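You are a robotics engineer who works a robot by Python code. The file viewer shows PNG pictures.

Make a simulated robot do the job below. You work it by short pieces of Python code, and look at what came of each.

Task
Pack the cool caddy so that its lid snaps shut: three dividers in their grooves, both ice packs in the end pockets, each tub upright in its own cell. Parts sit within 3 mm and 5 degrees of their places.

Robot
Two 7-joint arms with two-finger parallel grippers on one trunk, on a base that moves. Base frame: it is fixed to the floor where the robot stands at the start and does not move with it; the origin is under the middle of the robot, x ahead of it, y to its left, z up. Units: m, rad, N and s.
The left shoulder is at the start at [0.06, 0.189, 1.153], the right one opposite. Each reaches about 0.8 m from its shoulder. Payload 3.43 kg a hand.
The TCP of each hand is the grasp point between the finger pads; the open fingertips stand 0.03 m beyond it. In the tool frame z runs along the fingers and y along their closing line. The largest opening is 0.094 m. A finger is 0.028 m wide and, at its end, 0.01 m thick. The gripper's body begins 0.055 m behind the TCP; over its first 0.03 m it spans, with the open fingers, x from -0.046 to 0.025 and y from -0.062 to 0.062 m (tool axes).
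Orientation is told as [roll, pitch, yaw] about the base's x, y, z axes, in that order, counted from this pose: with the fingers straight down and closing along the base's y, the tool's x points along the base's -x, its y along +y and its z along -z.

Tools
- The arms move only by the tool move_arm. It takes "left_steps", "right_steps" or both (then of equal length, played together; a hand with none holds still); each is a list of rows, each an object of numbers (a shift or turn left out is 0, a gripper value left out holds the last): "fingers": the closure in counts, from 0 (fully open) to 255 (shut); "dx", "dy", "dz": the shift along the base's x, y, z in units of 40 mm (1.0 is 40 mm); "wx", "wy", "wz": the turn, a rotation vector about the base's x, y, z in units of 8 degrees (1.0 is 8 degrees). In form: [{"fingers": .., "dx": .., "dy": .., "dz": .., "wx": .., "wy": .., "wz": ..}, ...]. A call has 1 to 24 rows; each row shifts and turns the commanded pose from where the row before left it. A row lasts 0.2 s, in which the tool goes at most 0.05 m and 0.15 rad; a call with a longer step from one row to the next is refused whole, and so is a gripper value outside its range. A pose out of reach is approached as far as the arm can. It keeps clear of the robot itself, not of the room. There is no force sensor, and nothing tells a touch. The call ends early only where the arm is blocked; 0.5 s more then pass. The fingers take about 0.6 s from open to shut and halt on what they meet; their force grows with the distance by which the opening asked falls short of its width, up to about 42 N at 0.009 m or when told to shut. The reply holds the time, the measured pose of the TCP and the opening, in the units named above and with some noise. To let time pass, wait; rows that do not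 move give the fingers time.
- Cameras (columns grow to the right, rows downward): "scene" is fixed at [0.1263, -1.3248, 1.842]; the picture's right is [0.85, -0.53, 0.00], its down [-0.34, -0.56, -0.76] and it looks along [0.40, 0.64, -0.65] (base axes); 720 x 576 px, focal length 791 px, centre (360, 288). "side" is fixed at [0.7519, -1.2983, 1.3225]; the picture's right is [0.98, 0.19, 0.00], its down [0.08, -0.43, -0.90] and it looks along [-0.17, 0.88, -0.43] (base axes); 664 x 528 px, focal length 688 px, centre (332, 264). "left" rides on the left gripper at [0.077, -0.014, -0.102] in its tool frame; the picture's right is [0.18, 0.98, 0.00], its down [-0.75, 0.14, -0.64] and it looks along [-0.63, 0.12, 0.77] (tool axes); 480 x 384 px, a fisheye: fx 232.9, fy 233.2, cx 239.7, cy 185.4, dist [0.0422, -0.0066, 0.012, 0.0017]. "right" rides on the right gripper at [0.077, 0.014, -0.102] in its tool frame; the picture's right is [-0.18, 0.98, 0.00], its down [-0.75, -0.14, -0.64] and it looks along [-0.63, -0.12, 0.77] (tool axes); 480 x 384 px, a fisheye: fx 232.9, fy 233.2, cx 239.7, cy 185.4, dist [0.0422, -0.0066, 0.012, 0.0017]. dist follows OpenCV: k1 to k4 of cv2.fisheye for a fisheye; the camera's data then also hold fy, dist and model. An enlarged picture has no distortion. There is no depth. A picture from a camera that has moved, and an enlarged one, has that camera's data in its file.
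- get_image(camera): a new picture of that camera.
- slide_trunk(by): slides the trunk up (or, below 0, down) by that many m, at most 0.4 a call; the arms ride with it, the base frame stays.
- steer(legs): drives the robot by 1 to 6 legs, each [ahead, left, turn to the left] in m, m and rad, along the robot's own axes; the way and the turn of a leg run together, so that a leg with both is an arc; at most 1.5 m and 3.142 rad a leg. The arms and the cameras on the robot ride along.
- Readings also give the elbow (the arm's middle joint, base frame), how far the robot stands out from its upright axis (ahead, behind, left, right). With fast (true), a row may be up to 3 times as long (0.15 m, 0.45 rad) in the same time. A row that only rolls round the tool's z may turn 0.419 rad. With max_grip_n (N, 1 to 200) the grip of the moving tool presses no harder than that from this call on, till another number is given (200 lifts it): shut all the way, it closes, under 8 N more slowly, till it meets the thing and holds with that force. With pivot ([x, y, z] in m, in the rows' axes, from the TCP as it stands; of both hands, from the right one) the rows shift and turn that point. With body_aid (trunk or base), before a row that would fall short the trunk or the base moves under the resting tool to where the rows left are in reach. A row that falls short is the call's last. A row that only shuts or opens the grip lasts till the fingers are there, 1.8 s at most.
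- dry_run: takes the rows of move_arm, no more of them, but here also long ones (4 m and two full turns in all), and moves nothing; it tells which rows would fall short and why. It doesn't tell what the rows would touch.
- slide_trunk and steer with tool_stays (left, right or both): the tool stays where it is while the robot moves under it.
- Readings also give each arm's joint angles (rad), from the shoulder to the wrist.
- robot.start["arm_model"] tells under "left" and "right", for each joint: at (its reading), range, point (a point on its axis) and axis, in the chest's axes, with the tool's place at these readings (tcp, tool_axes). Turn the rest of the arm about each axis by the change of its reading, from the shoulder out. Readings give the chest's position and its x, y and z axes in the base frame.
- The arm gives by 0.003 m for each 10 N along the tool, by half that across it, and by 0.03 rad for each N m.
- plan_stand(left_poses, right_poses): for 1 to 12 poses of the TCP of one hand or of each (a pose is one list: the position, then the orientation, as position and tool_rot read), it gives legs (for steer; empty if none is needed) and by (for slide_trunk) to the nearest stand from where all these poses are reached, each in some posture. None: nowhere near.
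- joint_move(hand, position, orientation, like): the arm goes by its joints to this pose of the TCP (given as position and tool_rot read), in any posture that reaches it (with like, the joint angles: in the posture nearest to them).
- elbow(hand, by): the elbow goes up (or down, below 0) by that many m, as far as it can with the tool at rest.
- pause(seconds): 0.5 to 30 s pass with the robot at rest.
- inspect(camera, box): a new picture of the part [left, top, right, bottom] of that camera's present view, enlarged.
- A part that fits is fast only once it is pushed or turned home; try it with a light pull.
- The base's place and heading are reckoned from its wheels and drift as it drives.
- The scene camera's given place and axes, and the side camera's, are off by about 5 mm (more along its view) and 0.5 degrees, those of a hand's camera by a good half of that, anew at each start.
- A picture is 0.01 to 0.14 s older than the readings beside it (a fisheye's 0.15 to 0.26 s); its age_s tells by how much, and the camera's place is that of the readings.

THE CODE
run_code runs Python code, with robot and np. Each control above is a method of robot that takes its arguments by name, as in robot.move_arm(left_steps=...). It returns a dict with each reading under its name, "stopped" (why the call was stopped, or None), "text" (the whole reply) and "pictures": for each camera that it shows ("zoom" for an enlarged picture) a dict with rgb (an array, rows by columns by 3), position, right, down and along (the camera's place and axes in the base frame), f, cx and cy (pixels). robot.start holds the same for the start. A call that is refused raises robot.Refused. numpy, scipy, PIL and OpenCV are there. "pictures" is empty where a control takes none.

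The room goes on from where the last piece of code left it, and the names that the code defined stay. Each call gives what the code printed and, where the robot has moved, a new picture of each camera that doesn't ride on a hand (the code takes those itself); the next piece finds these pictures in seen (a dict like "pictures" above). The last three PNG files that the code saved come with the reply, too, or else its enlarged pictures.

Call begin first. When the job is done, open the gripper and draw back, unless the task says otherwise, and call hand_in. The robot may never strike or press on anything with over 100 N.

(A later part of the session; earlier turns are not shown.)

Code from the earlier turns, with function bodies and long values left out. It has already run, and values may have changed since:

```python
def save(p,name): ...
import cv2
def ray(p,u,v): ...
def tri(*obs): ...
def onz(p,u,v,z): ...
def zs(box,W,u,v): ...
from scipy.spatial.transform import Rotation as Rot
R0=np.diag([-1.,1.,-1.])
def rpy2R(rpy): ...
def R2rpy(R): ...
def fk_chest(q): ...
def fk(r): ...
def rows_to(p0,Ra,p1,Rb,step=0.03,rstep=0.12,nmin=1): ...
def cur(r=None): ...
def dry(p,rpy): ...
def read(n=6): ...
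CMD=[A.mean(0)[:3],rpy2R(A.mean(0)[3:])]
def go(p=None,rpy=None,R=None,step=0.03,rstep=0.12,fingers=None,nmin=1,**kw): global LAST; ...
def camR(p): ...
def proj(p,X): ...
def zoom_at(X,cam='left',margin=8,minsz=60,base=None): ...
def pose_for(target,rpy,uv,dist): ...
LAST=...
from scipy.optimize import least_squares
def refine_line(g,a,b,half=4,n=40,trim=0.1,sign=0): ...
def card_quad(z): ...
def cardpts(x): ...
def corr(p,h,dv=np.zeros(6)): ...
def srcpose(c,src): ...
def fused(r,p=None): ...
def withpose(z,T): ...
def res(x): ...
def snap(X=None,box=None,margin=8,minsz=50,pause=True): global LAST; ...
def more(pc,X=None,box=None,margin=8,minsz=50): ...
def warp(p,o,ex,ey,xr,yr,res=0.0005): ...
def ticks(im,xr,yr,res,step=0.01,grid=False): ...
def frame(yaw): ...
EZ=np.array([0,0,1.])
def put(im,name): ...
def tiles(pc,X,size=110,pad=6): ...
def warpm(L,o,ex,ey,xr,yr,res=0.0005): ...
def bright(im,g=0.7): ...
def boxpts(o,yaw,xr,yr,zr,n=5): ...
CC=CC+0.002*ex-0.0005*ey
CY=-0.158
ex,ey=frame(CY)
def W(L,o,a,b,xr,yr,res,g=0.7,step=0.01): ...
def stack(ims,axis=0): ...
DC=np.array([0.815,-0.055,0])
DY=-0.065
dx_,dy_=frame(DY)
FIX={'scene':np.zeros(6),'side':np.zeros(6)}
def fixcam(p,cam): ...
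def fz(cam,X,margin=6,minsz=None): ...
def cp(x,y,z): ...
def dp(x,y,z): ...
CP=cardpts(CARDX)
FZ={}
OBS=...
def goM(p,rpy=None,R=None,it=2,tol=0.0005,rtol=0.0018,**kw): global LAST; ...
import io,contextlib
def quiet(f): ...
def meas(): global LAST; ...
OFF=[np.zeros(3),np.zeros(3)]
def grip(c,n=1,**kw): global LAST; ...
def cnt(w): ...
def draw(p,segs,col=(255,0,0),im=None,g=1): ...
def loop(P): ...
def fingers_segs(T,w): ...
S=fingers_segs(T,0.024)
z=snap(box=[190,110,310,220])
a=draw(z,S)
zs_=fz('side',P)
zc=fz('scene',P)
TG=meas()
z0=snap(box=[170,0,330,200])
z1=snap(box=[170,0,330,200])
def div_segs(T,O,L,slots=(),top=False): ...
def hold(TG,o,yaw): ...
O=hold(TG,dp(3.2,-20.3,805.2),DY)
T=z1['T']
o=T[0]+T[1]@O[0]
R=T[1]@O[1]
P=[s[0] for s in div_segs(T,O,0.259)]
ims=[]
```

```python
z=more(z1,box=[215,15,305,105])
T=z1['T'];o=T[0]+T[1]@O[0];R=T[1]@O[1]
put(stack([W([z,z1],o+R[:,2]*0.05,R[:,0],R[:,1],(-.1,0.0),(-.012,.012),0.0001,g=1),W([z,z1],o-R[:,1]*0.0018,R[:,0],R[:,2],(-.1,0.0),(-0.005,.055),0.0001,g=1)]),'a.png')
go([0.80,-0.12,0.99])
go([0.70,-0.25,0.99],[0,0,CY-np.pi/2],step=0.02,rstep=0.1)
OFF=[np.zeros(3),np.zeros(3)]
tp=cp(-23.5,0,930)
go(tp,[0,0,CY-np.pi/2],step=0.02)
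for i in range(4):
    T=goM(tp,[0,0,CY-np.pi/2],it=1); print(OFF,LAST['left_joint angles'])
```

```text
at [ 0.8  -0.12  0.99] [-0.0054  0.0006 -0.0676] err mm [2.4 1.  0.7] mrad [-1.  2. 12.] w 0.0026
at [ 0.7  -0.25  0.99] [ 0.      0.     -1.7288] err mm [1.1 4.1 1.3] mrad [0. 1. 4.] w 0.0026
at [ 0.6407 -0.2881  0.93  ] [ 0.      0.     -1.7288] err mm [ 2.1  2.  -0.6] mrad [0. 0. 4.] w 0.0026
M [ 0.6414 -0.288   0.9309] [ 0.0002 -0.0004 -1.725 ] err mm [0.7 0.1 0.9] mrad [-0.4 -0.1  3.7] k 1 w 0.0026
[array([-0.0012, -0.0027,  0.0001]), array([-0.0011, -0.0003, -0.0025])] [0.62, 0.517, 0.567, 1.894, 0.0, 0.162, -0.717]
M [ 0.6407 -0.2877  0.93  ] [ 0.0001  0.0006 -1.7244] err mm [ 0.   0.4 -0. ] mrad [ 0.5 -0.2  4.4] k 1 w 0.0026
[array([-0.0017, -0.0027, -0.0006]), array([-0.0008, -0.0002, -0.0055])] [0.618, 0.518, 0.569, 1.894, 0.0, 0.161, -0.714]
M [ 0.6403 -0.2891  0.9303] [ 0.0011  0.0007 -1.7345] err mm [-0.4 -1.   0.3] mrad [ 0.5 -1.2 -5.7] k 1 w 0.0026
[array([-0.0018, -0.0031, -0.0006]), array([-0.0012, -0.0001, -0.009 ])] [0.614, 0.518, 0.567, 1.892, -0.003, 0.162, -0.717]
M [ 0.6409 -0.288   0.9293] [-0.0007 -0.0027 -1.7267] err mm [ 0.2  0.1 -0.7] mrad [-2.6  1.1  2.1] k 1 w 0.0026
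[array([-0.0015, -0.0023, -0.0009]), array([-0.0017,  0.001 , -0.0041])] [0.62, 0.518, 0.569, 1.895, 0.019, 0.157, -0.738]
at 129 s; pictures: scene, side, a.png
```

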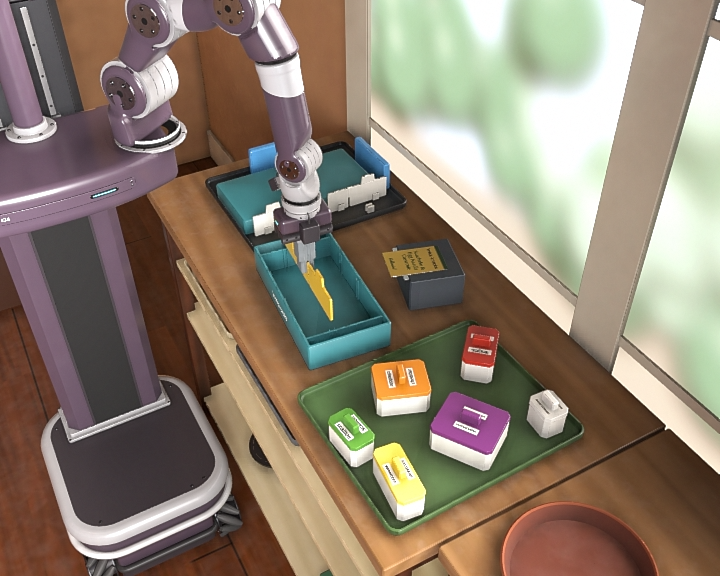

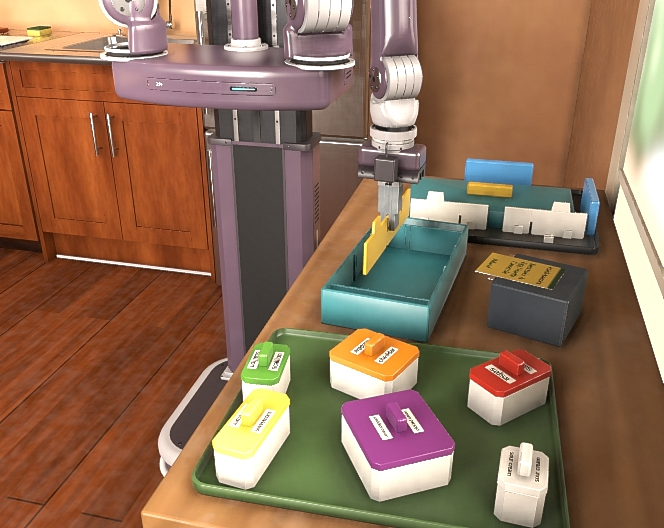

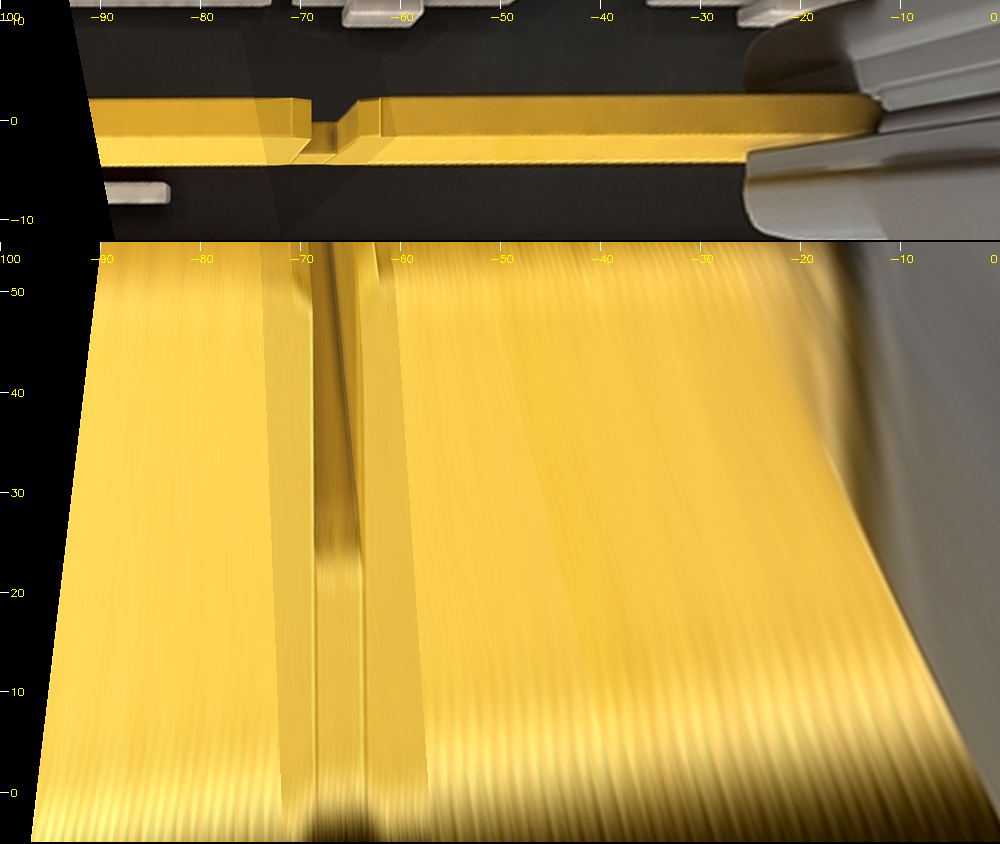

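```python
def inplane(O,dx=0,dz=0,tilt=0):
    x=O[1][:,0].copy();x[1]=0;x/=np.linalg.norm(x);y=np.array([0,np.sign(O[1][1,1]),0.]);z=np.cross(x,y)
    R=np.array([x,y,z]).T@Rot.from_rotvec([0,-tilt,0]).as_matrix();o=O[0].copy();o[1]=0
    return o+R[:,0]*dx+R[:,2]*dz,R
O=inplane(O,dx=0.0017,dz=-0.0003,tilt=0.0025);print(O)
def tool_for(O,o,yaw):
    R=Rot.from_rotvec([0,0,yaw]).as_matrix()@O[1].T;return o-R@O[0],R
def part(T,O): return T[0]+T[1]@O[0],T[1]@O[1]
def incad(P):
    ex,ey=frame(CY);d=np.array(P)-CC;return np.array([d@ex,d@ey,d[2]])*1000
def report(T,O,L):
    o,R=part(T,O);print('ends',incad(o-R[:,0]*L/2).round(1),incad(o+R[:,0]*L/2).round(1))
p_,R_=tool_for(O,cp(-23.5,0.2,858),CY-np.pi/2)
T=goM(p_,R=R_,it=3,rtol=0.003,step=0.008);report(T,O,0.259)
def check(points,S=None,cams=('side','scene'),name='a.png',crop=150,g=1):
    rows=[]
    for cam in cams:
        row=[]
        for X in points:
            z=fz(cam,[X]);u,v=proj(z,X)[0].astype(int)
            def cut(im):
                im=np.pad(im,((crop,crop),(crop,crop),(0,0)));return cv2.resize(im[v+crop//3:v+2*crop-crop//3,u+crop//3:u+2*crop-crop//3],None,fx=2,fy=2,interpolation=cv2.INTER_CUBIC)
            row.append(cut(bright(z['rgb'],g)))
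            if S is not None: row.append(cut(draw(z,S,g=g)))
        rows.append(stack(row,1))
    put(stack(rows),name)
def groove_segs(x,y,axis,sgn):
    S=[]
    for s in (-1,1):
        pts=[(s*2.3,804.8),(s*2.3,848),(s*4.6,854)]
        Q=[cp(x+a,y-sgn*3,z) if axis=='y' else cp(x-sgn*3,y+a,z) for a,z in pts]
        S+=[(Q[0],Q[1]),(Q[1],Q[2])]
    return S
S=div_segs(T,O,0.259)+groove_segs(-23.5,130.5,'y',1)+groove_segs(-23.5,-130.5,'y',-1)
check([cp(-23.5,130,857),cp(-23.5,-130,857)],S)
```

```text
(array([-0.0013,  0.    ,  0.0548]), array([[-1.    ,  0.    ,  0.0076],
       [ 0.    ,  1.    ,  0.    ],
       [-0.0076,  0.    , -1.    ]]))
M [ 0.6406 -0.2869  0.9115] [ 0.0016  0.0089 -1.7288] err mm [-0.3  0.1 -1.4] mrad [ 1.  -1.8  0. ] k 3 w 0.0026
ends [-23.7 129.8 856.8] [ -23.7 -129.2  856.5]
at 133 s; pictures: scene, side, a.png
```

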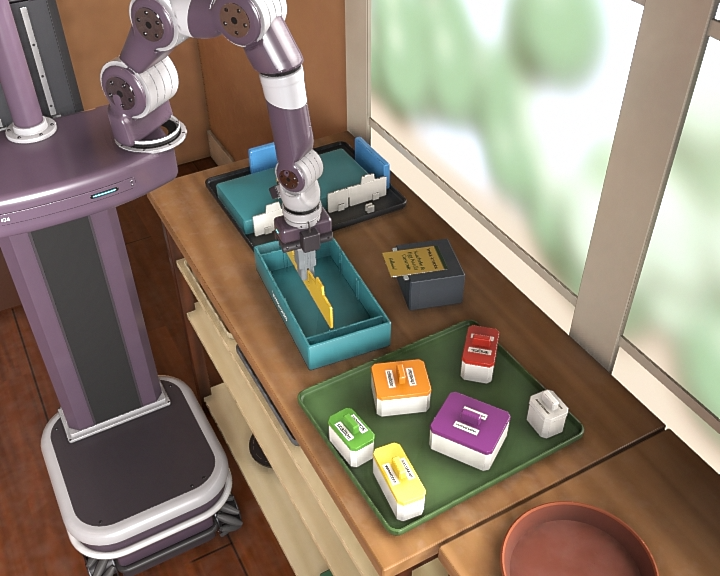

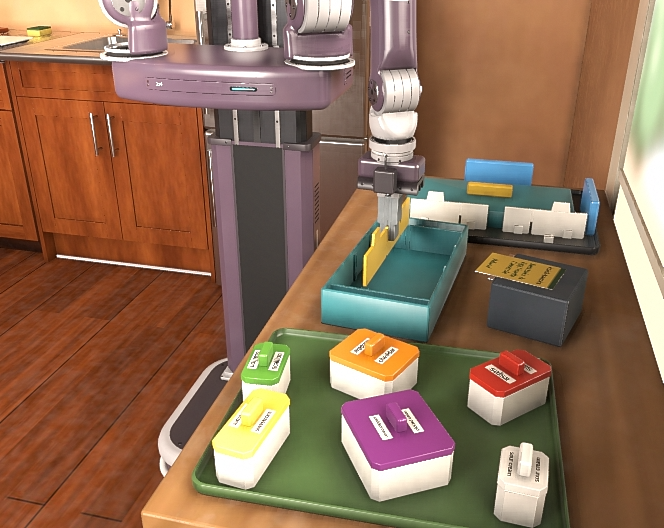

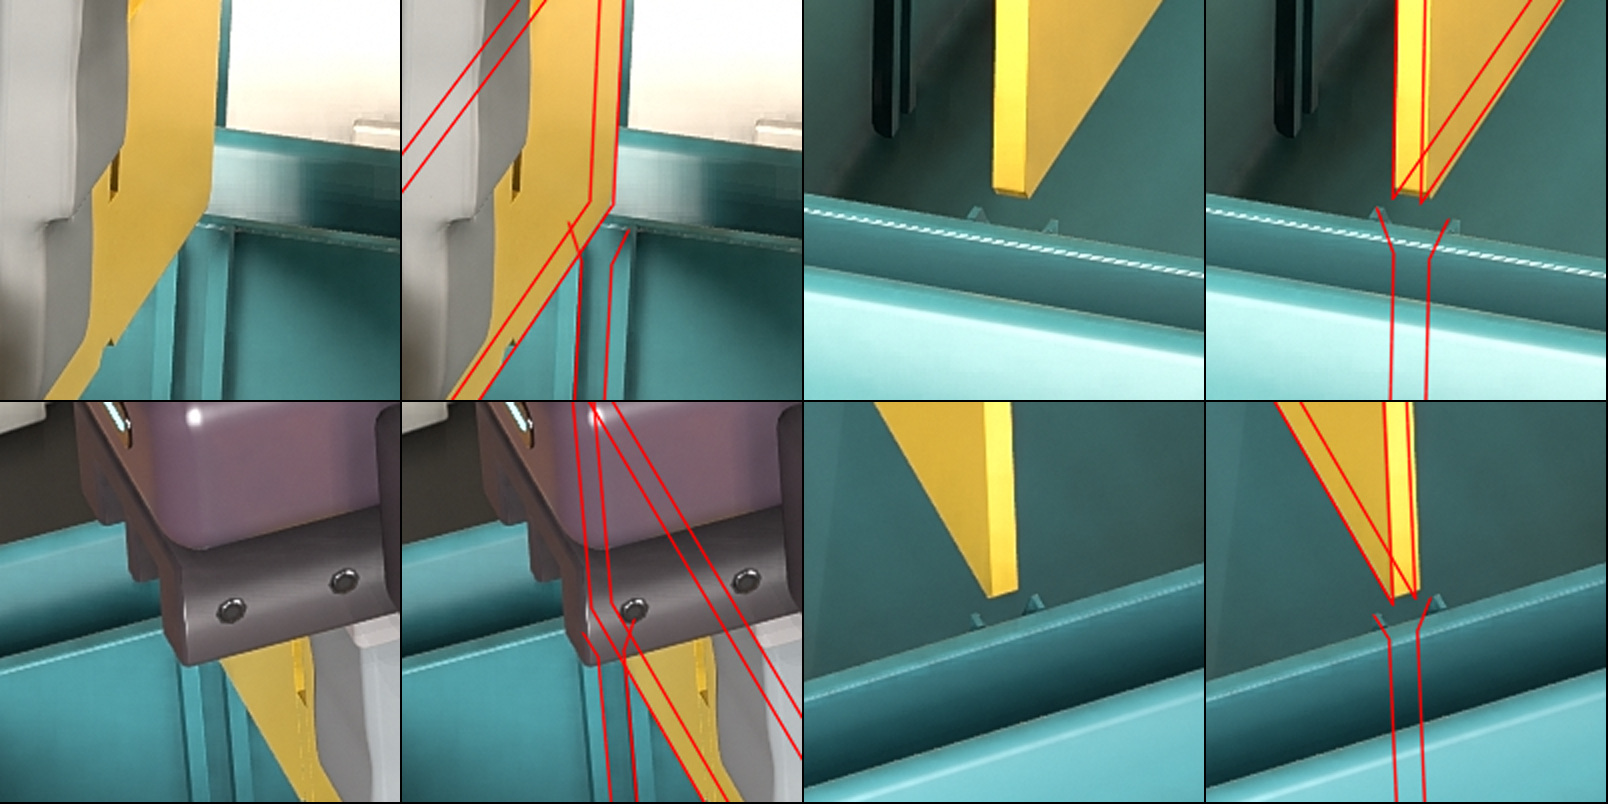

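```python
for i in range(3):
    quiet(lambda:go(CMD[0]+[0,0,-0.004],step=0.002));T=meas();report(T,O,0.259)
S=div_segs(T,O,0.259)+groove_segs(-23.5,130.5,'y',1)+groove_segs(-23.5,-130.5,'y',-1)
check([cp(-23.5,130,850),cp(-23.5,-130,857)],S)
```

```text
ends [-23.9 130.4 853.2] [ -23.6 -128.6  852.9]
ends [-23.4 129.7 852.1] [ -23.5 -129.3  849. ]
ends [-23.6 130.3 850.4] [ -23.3 -128.7  844.7]
at 137 s; pictures: scene, side, a.png
```

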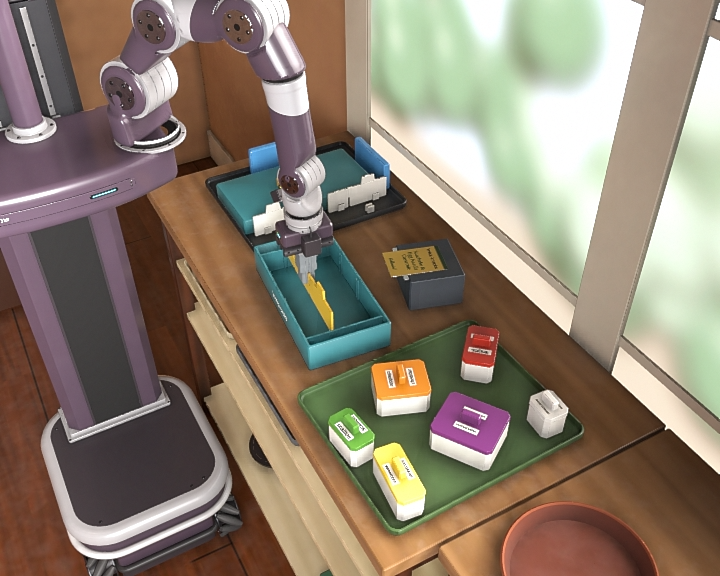

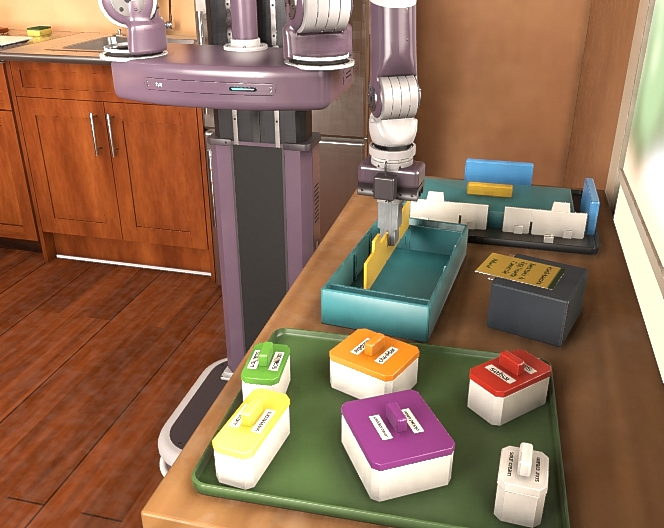

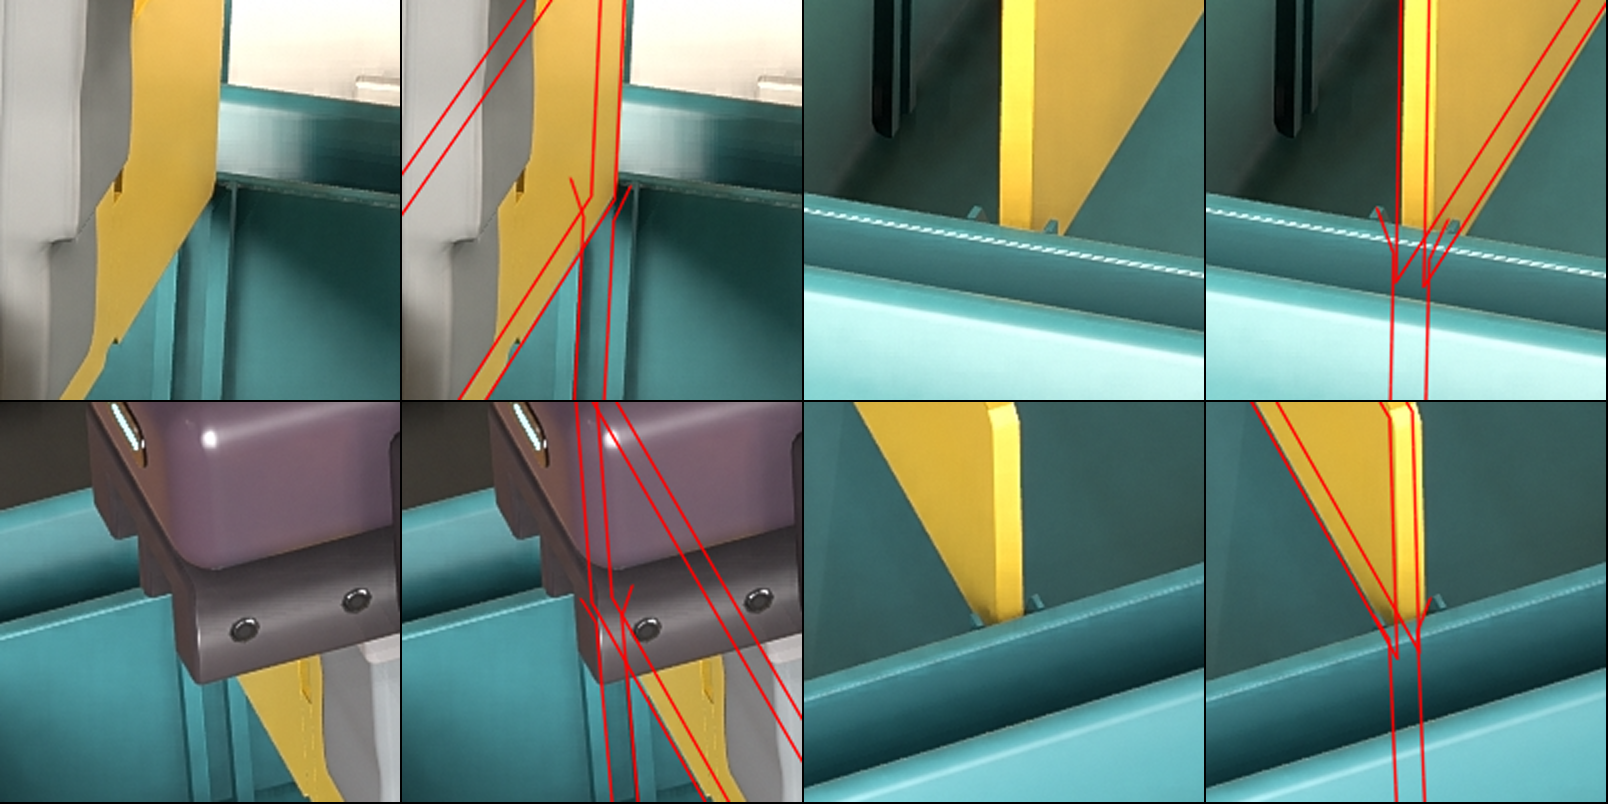

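```python
quiet(lambda:go(CMD[0]+[0,0,0.003],step=0.002));T=meas();report(T,O,0.259)
quiet(lambda:go(CMD[0]-ey*0.0013,step=0.001));T=meas();report(T,O,0.259)
quiet(lambda:go(CMD[0]+[0,0,-0.003],step=0.002));T=meas();report(T,O,0.259)
S=div_segs(T,O,0.259)+groove_segs(-23.5,130.5,'y',1)+groove_segs(-23.5,-130.5,'y',-1)
check([cp(-23.5,130,850),cp(-23.5,-130,857)],S)
```

```text
ends [-24.3 130.5 847.4] [ -23.9 -128.5  847.8]
ends [-23.  129.9 848.3] [ -22.9 -129.1  847.9]
ends [-23.5 129.1 845.3] [ -23.9 -129.9  844.8]
at 141 s; pictures: scene, side, a.png
```

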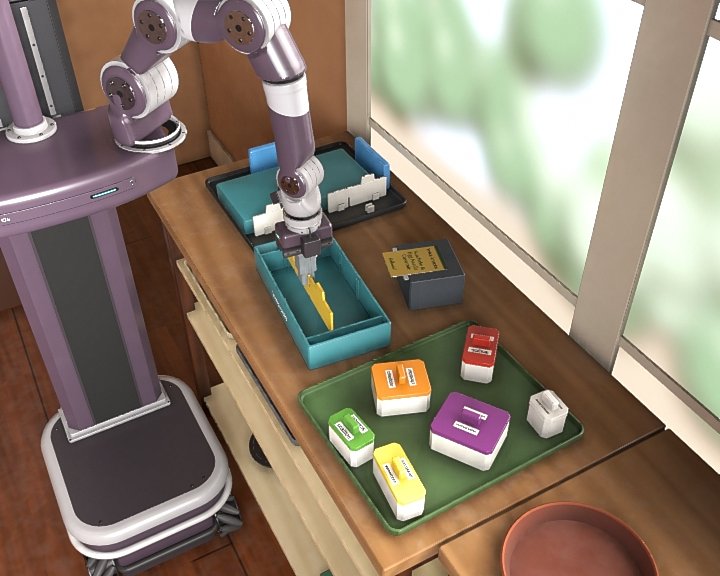

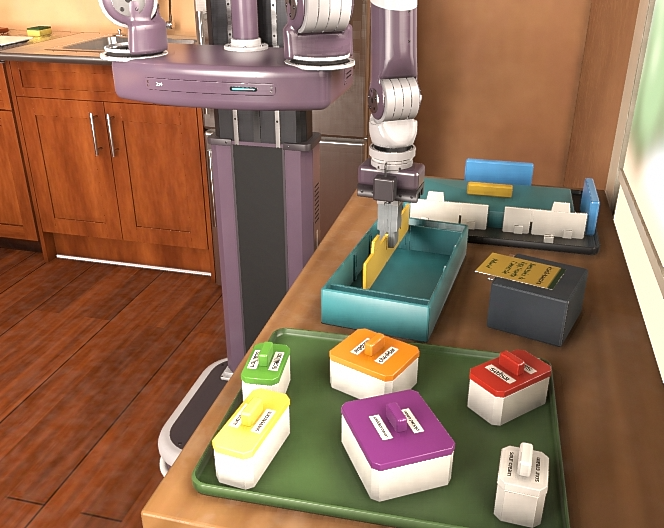

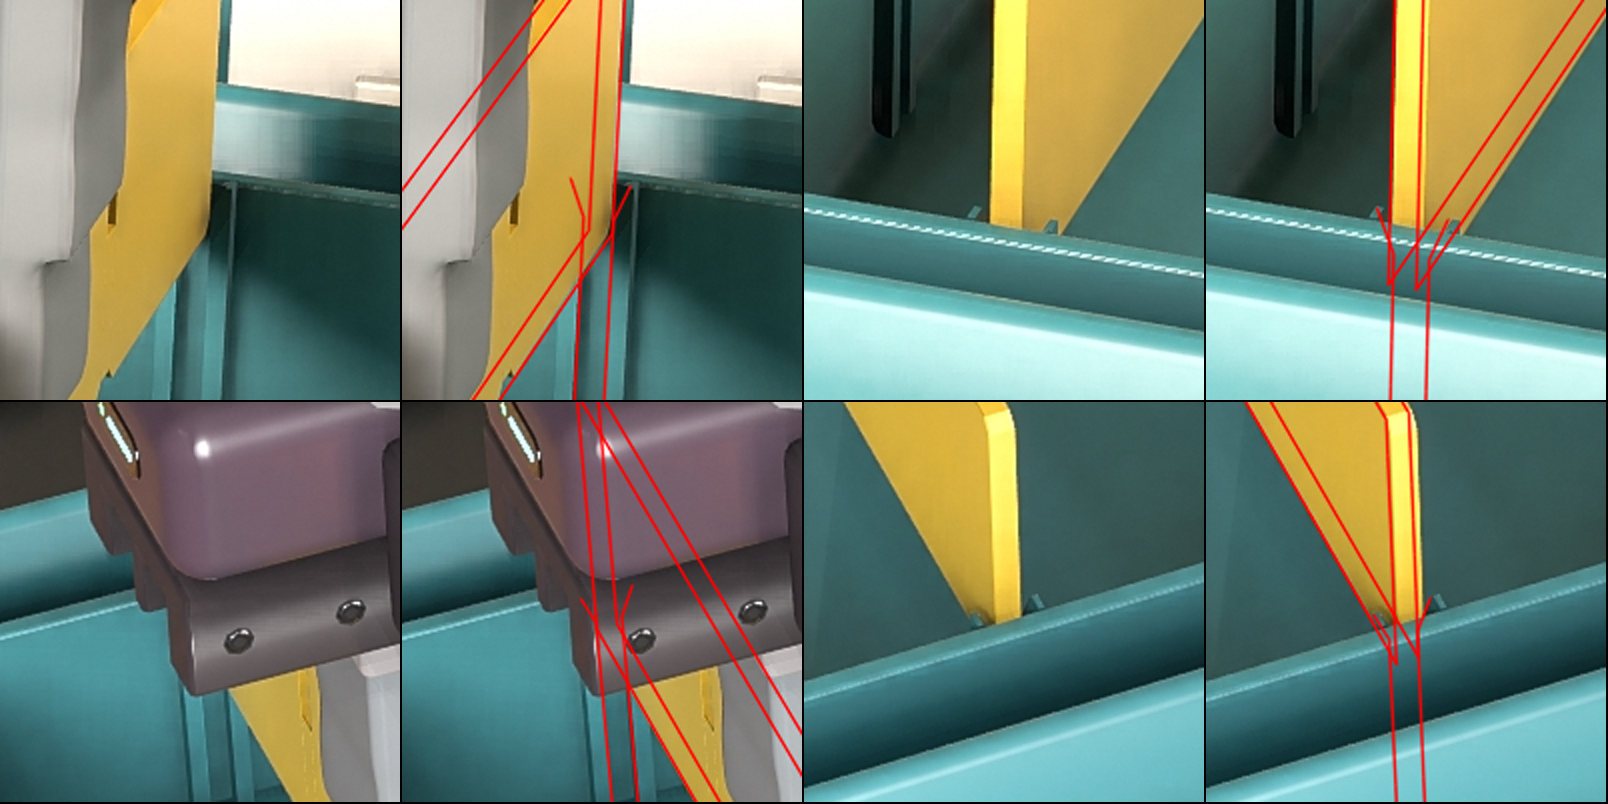

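```python
def descend(O,L,zend,step=0.005,lag=0.0022,tilt=0.003,show=True):
    """lower till the part's bottom is at zend; stop when it lags or tilts"""
    T=meas();o,R=part(T,O);z0=o[2]-CMD[0][2];t0=R[2,0]*L;u0=R[2,1]
    while True:
        left=CMD[0][2]+z0-zend
        if left<1e-4: return True,T
        quiet(lambda:go(CMD[0]+[0,0,-min(step,left)],step=0.0025));T=meas();o,R=part(T,O)
        lg=o[2]-CMD[0][2]-z0;tl=R[2,0]*L-t0
        if show: print('part',incad(o).round(1),'lag %.1f tilt %.1f mm, %.0f mrad, yaw %.1f mrad'%(lg*1000,tl*1000,(R[2,1]-u0)*1000,1000*((np.arctan2(R[1,0],R[0,0])-CY+np.pi/4)%(np.pi/2)-np.pi/4)))
        if lg>lag or abs(tl)>tilt: return False,T
ok,T=descend(O,0.259,0.803);print(ok);report(T,O,0.259)
S=div_segs(T,O,0.259)+groove_segs(-23.5,130.5,'y',1)+groove_segs(-23.5,-130.5,'y',-1)
check([cp(-23.5,130,815),cp(-23.5,-130,857)],S)
```

```text
part [-23.5  -0.  839.6] lag -0.4 tilt 0.2 mm, 1 mrad, yaw 1.1 mrad
part [-23.8   0.6 835.1] lag 0.1 tilt -0.1 mm, -1 mrad, yaw -1.0 mrad
part [-23.9   0.9 829.7] lag -0.3 tilt 0.2 mm, 1 mrad, yaw 0.2 mrad
part [-23.6   0.5 824.8] lag -0.3 tilt 0.3 mm, 1 mrad, yaw 0.8 mrad
part [-23.1   0.3 819.7] lag -0.3 tilt 0.2 mm, 0 mrad, yaw -1.4 mrad
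part [-23.1   0.  814. ] lag -1.0 tilt 0.1 mm, 1 mrad, yaw -0.1 mrad
part [-23.7  -0.  809.1] lag -1.0 tilt 0.2 mm, 0 mrad, yaw -0.8 mrad
part [-24.1  -0.9 805.8] lag 0.8 tilt 2.2 mm, 5 mrad, yaw 0.9 mrad
part [-24.   -1.3 806. ] lag 3.0 tilt 2.1 mm, 4 mrad, yaw 1.3 mrad
False
ends [-24.1 128.2 805.2] [ -23.8 -130.8  806.8]
at 154 s; pictures: scene, side, a.png
```

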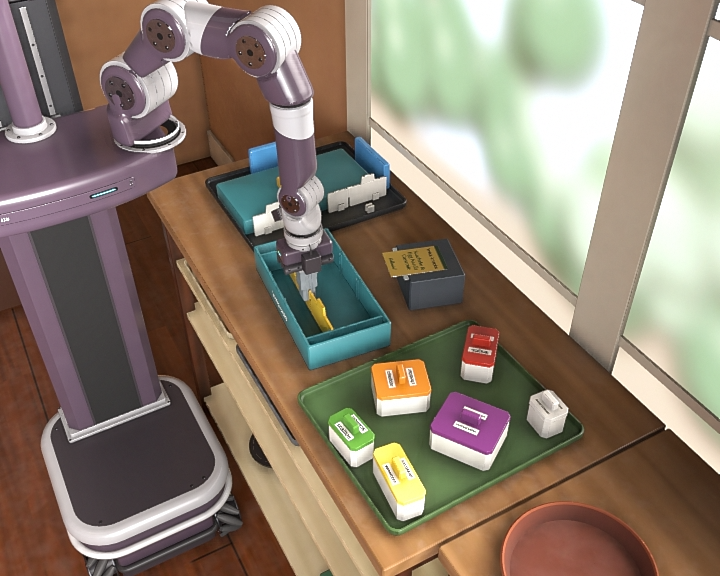

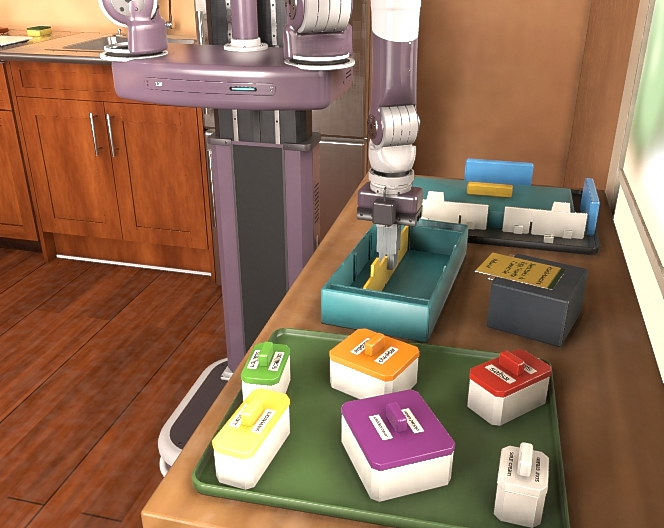

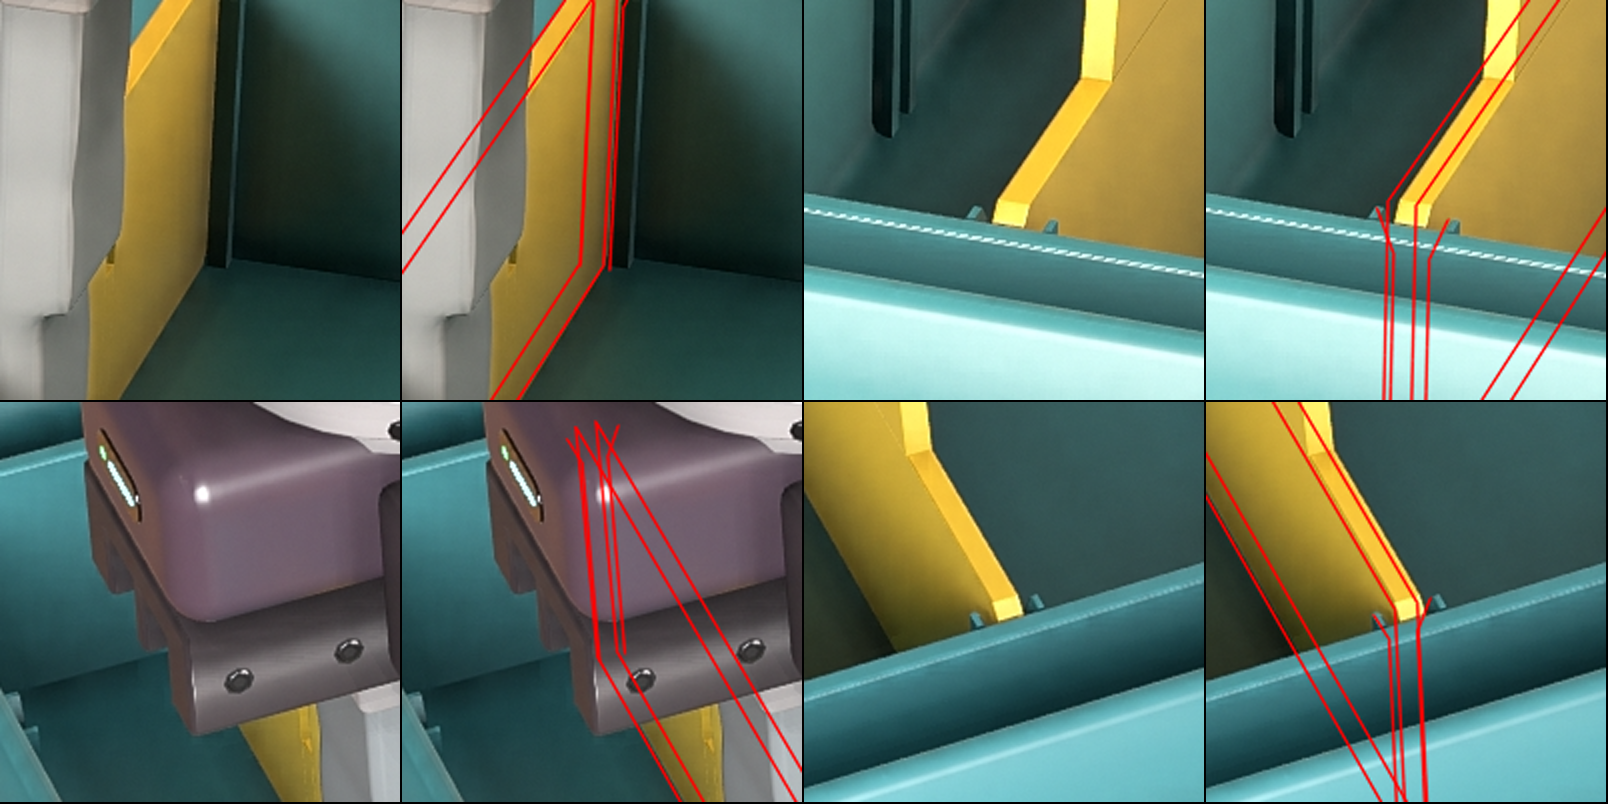

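```python
quiet(lambda:go(CMD[0]+[0,0,0.002],step=0.002))
grip(cnt(0.012));grip(cnt(0.026))
go(CMD[0]+[0,0,0.04],step=0.01);go(CMD[0]+[0,0,0.10])
go([0.66,-0.29,1.0],[0,0,CY]);grip(0)
pc=snap();L=tiles(pc,boxpts(CC,CY,(-.085,.085),(-.14,.14),(0.8,0.86)))
put(stack([W(L,cp(0,0,855),ey,-ex,(-.17,.17),(-.09,.09),0.00025),W(L,cp(-25.5,0,0),ey,EZ,(-.17,.17),(0.795,0.88),0.00025)]),'a.png')
go([0.78,-0.05,1.03],[0,0,-0.065])
LM=[]
LP=boxpts([0.82,0.07,0],DY,(-.2,.21),(-.1,.14),(0.8,0.875))
for q,rpy in [([0.76,0.08,1.03],[0,0,DY]),([0.92,0.08,1.03],[0,0,DY]),([0.83,0.03,1.03],[0,0,1.5])]:
    t=dry(q,rpy)
    if 'every row' not in t: print(t); continue
    go(q,rpy); pc=snap(); LM.append(tiles(pc,LP,size=120))
put(stack([W(L,DC+EZ*0.837,dx_,dy_,(-.2,.23),(0.0,.28),0.0005,g=0.8) for L in LM[:2]],1),'b.png')
put(W(LM[2],DC+EZ*0.837,dx_,dy_,(-.2,.23),(0.0,.28),0.0005,g=0.8),'c.png')
```

```text
width 0.0119 None
width 0.0258 None
at [ 0.6392 -0.2906  0.8991] [-0.0022  0.0101 -1.7347] err mm [1.9 4.  0.1] mrad [ 3. -1.  8.] w 0.0258
at [ 0.6392 -0.2906  0.9991] [-0.0022  0.0101 -1.7347] err mm [-0.4  2.2  1.3] mrad [ 2. -3.  8.] w 0.0258
at [ 0.66 -0.29  1.  ] [ 0.     0.    -0.158] err mm [1.  2.3 1.2] mrad [ 3. -2.  8.] w 0.0258
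width 0.0941 None
at [ 0.78 -0.05  1.03] [ 0.     0.    -0.065] err mm [1.6 3.8 0. ] mrad [ 2. -4.  3.] w 0.0941
at [0.76 0.08 1.03] [ 0.     0.    -0.065] err mm [ 1.7  3.9 -0.7] mrad [-2. -5. -0.] w 0.0941
at [0.92 0.08 1.03] [ 0.     0.    -0.065] err mm [2.6 2.5 1.4] mrad [ 1. -0.  3.] w 0.0941
at [0.83 0.03 1.03] [0.  0.  1.5] err mm [ 1.4  1.7 -0.5] mrad [ 3. -2. -0.] w 0.0941
at 174 s; pictures: scene, side, a.png, b.png, c.png
```

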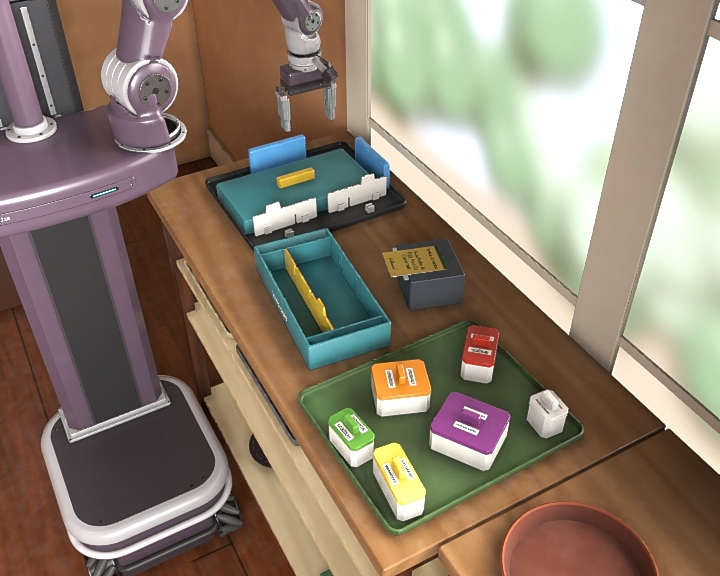

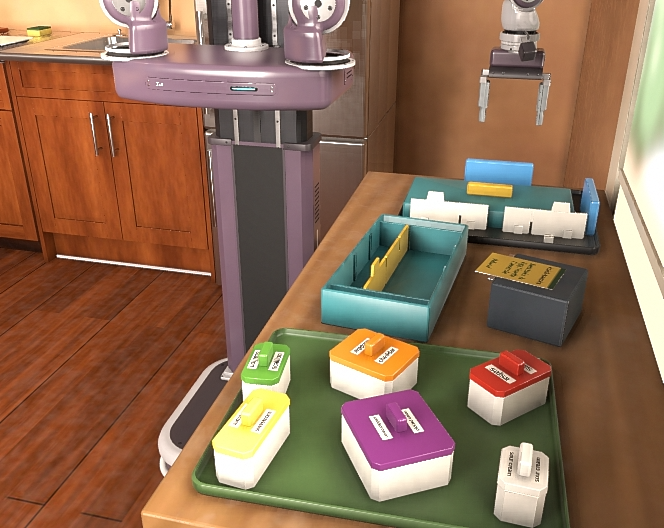

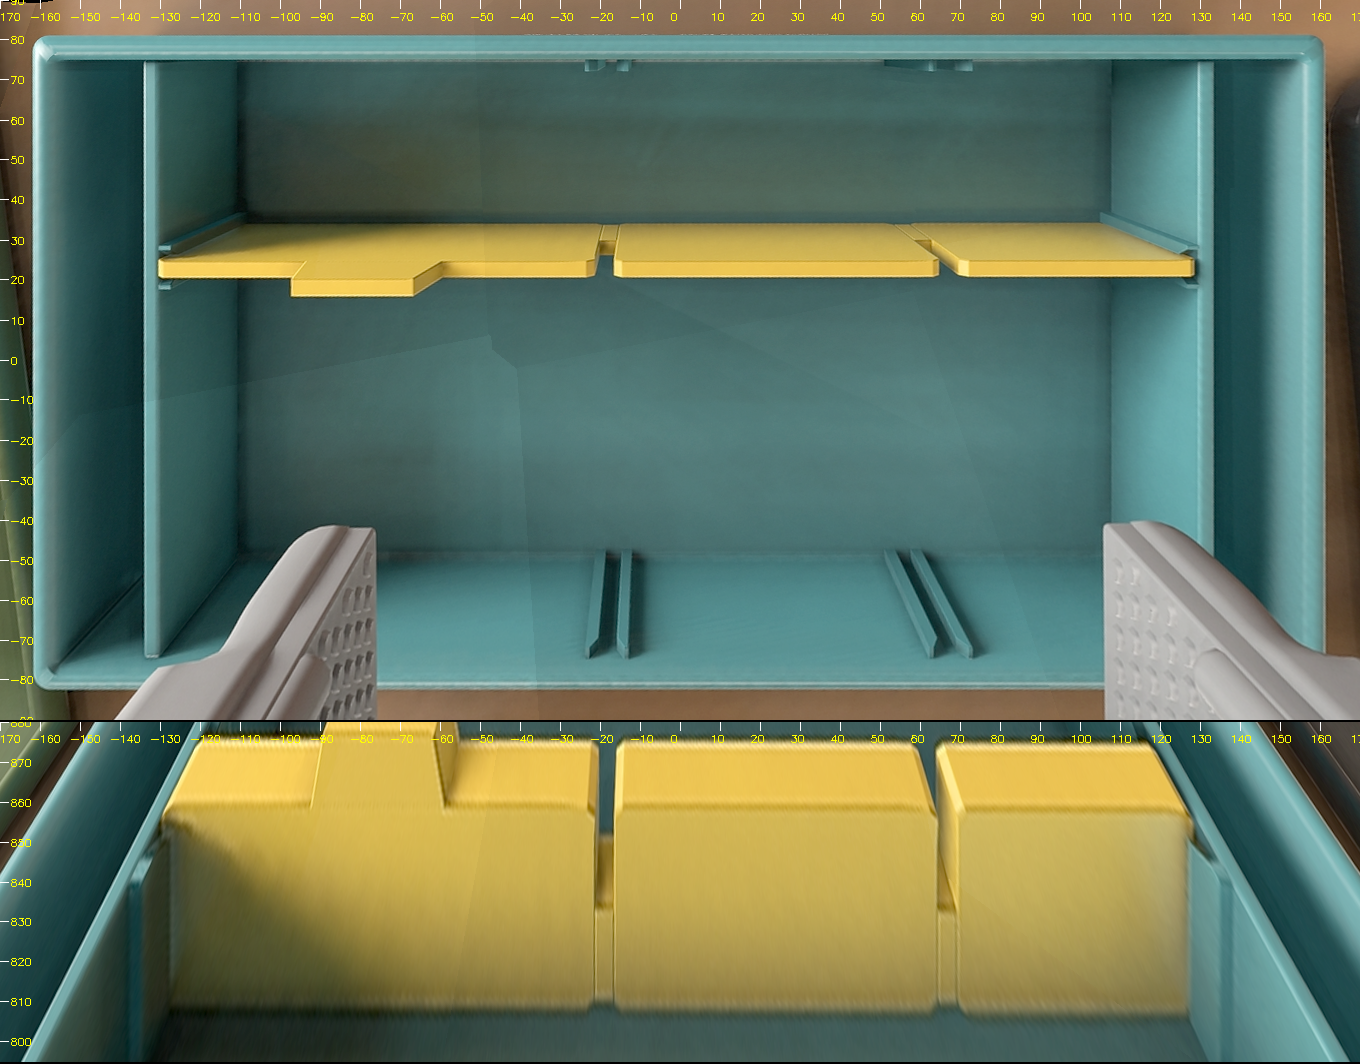

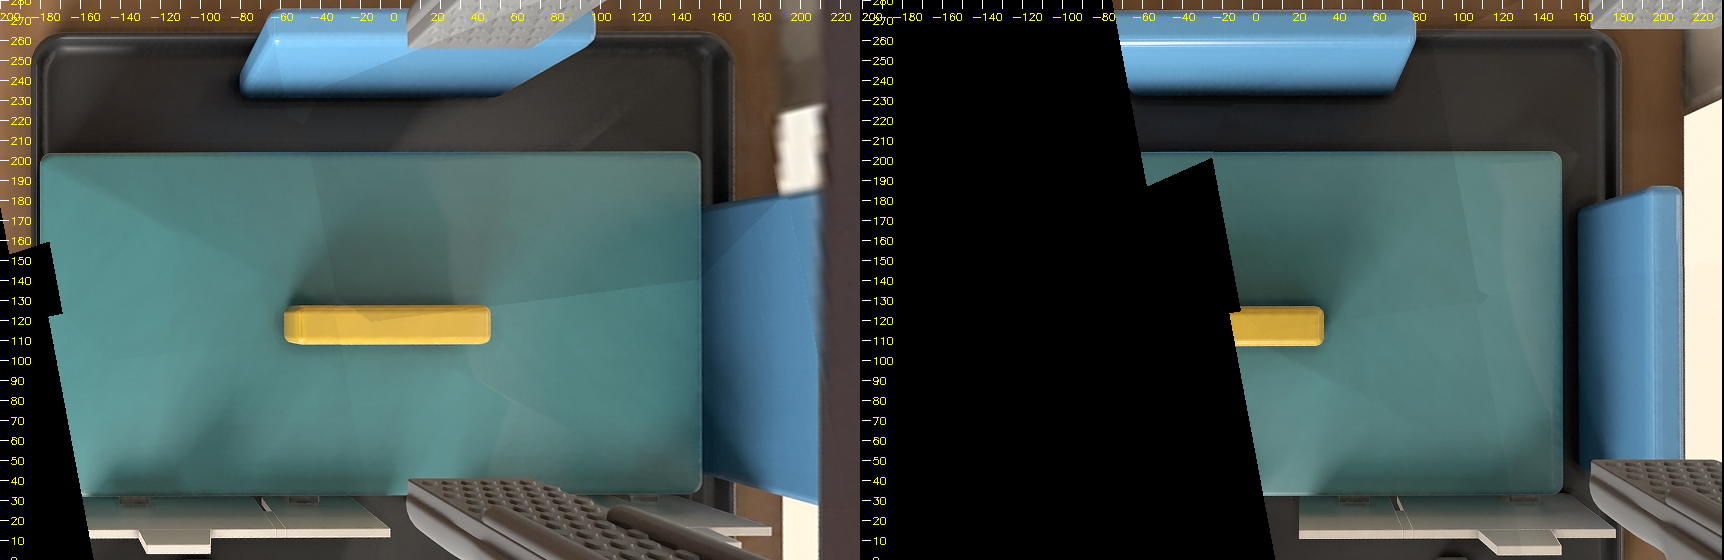

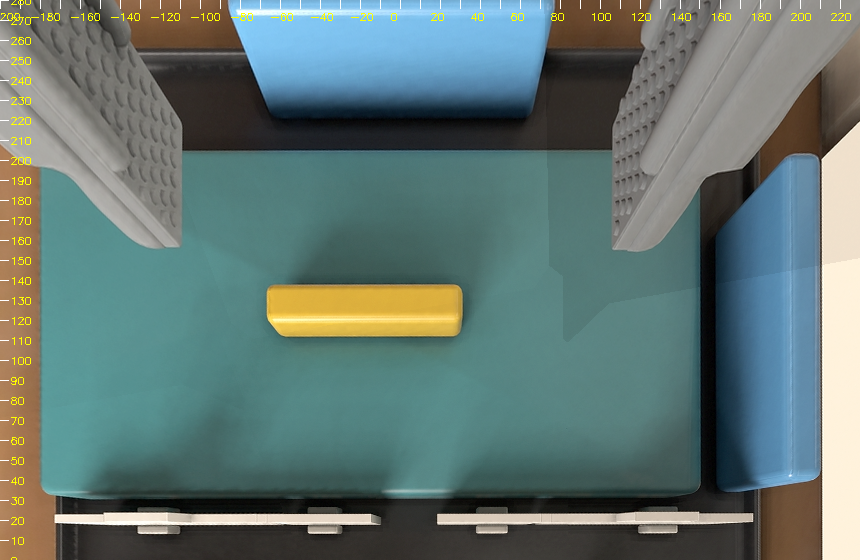

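```python
go([0.90,-0.02,1.0],[0,0,DY]);grip(cnt(0.022))
OFF=[np.array([-0.002,-0.002,0]),np.zeros(3)]
T=goM(dp(117,20.3,915),[0,0,DY],it=2,rtol=0.004)
z=snap(box=[170,0,330,200])
put(W(z,DC+EZ*0.8552,dx_,dy_,(0.0,.18),(0.0,0.04),0.00015,g=1),'a.png')
T=goM(dp(117,20.3,874),[0,0,DY],it=1,rtol=0.004,step=0.012)
z=snap(box=[170,0,330,200]);put(z['rgb'],'b.png')
put(fz('side',[dp(20,20,920),dp(170,20,805)])['rgb'],'c.png')
```

```text
at [ 0.9  -0.02  1.  ] [ 0.     0.    -0.065] err mm [0.7 1.4 0.5] mrad [-1.  4.  6.] w 0.0941
width 0.0226 None
M [ 0.9329 -0.0427  0.9152] [ 0.0036 -0.0007 -0.067 ] err mm [-0.2 -0.3  0.2] mrad [ 3.5 -0.9 -2. ] k 2 w 0.0226
M [ 0.9328 -0.0424  0.8734] [ 0.0037  0.0004 -0.0681] err mm [-0.3 -0.1 -0.6] mrad [ 3.7  0.2 -3.1] k 1 w 0.0226
at 186 s; pictures: scene, side, a.png, b.png, c.png
```

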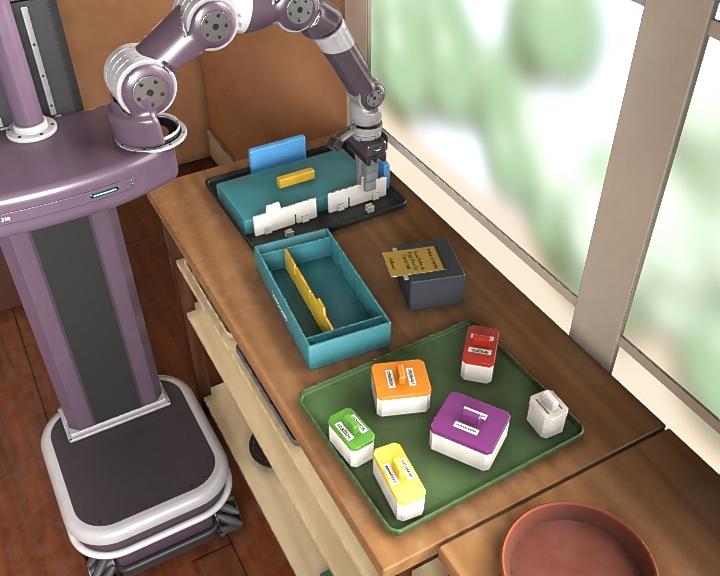

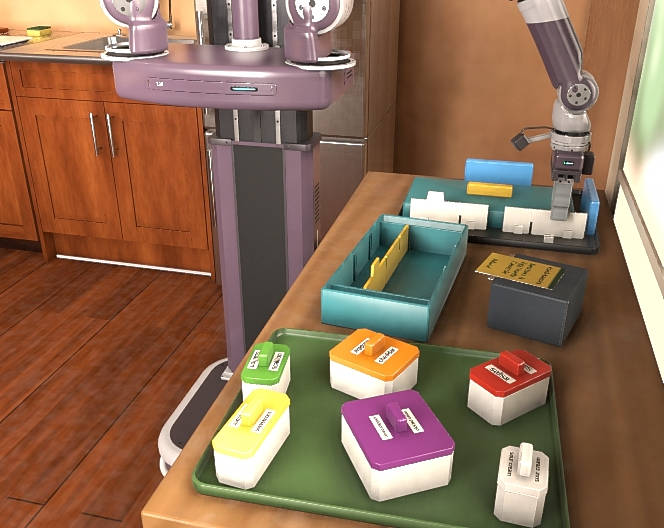

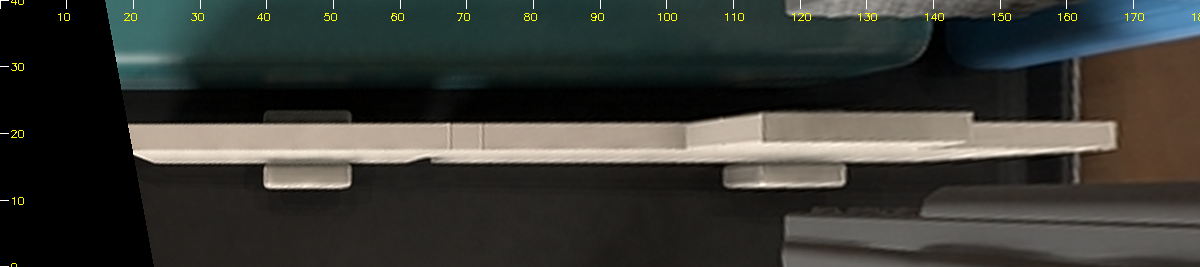

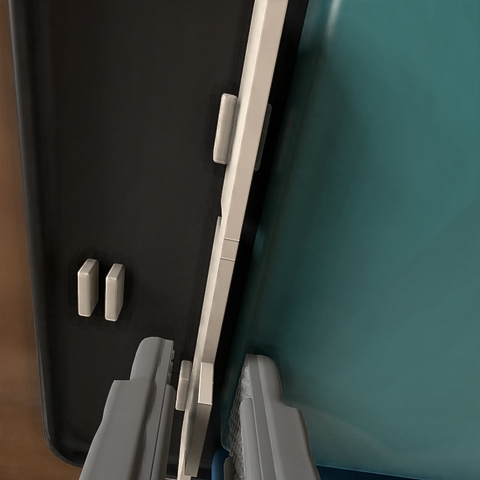

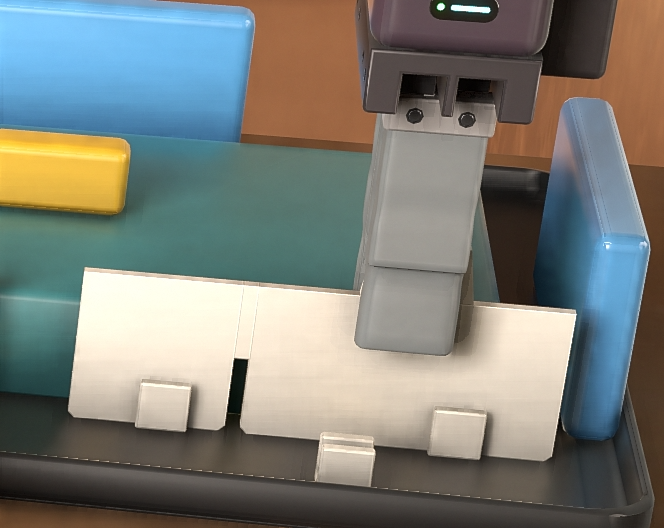

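```python
quiet(lambda:go(CMD[0]-dy_*0.0005))
grip(cnt(0.010)); grip(255)
TG=meas();print(TG[0],R2rpy(TG[1]))
go(CMD[0]+[0,0,0.025],step=0.006)
go(CMD[0]+[0,0,0.07],step=0.02)
O=inplane(hold(TG,dp(92.9,20,805.2),DY));print(O)
def inhand_white(O):
    z1=snap(box=[215,15,305,125]);T=z1['T'];o,R=part(T,O)
    ims=[W(z1,o+R[:,2]*0.05,R[:,0],R[:,1],(-.09,0.09),(-.01,.01),0.00015,g=1)]
    for cam in ['side','scene']:
        L=[fz(cam,[o+R@[-.08,0,-.005],o+R@[0.08,0,.07],o+R@[-.08,0,.07],o+R@[0.08,0,-.005]])]
        sg=np.sign((L[0]['position']-o)@R[:,1])
        ims.append(W(L,o+sg*R[:,1]*0.002,R[:,0],R[:,2],(-.09,.09),(-.01,.06),0.00015,g=1))
    put(stack(ims),'a.png')
inhand_white(O)
```

```text
width 0.0091 None
width 0.0075 None
[ 0.9334 -0.0433  0.8738] [ 0.0029 -0.0002 -0.0584]
at [ 0.9316 -0.0447  0.8988] [-0.0022  0.0008 -0.0668] err mm [ 1.5  1.1 -0.4] mrad [ 4. -2. 10.] w 0.0075
at [ 0.9316 -0.0447  0.9688] [-0.0022  0.0008 -0.0668] err mm [1.6 0.8 2.7] mrad [ 4. -1. 10.] w 0.0075
(array([0.0245, 0.    , 0.0686]), array([[-1.    ,  0.    , -0.0002],
       [ 0.    ,  1.    ,  0.    ],
       [ 0.0002,  0.    , -1.    ]]))
at 191 s; pictures: scene, side, a.png
```

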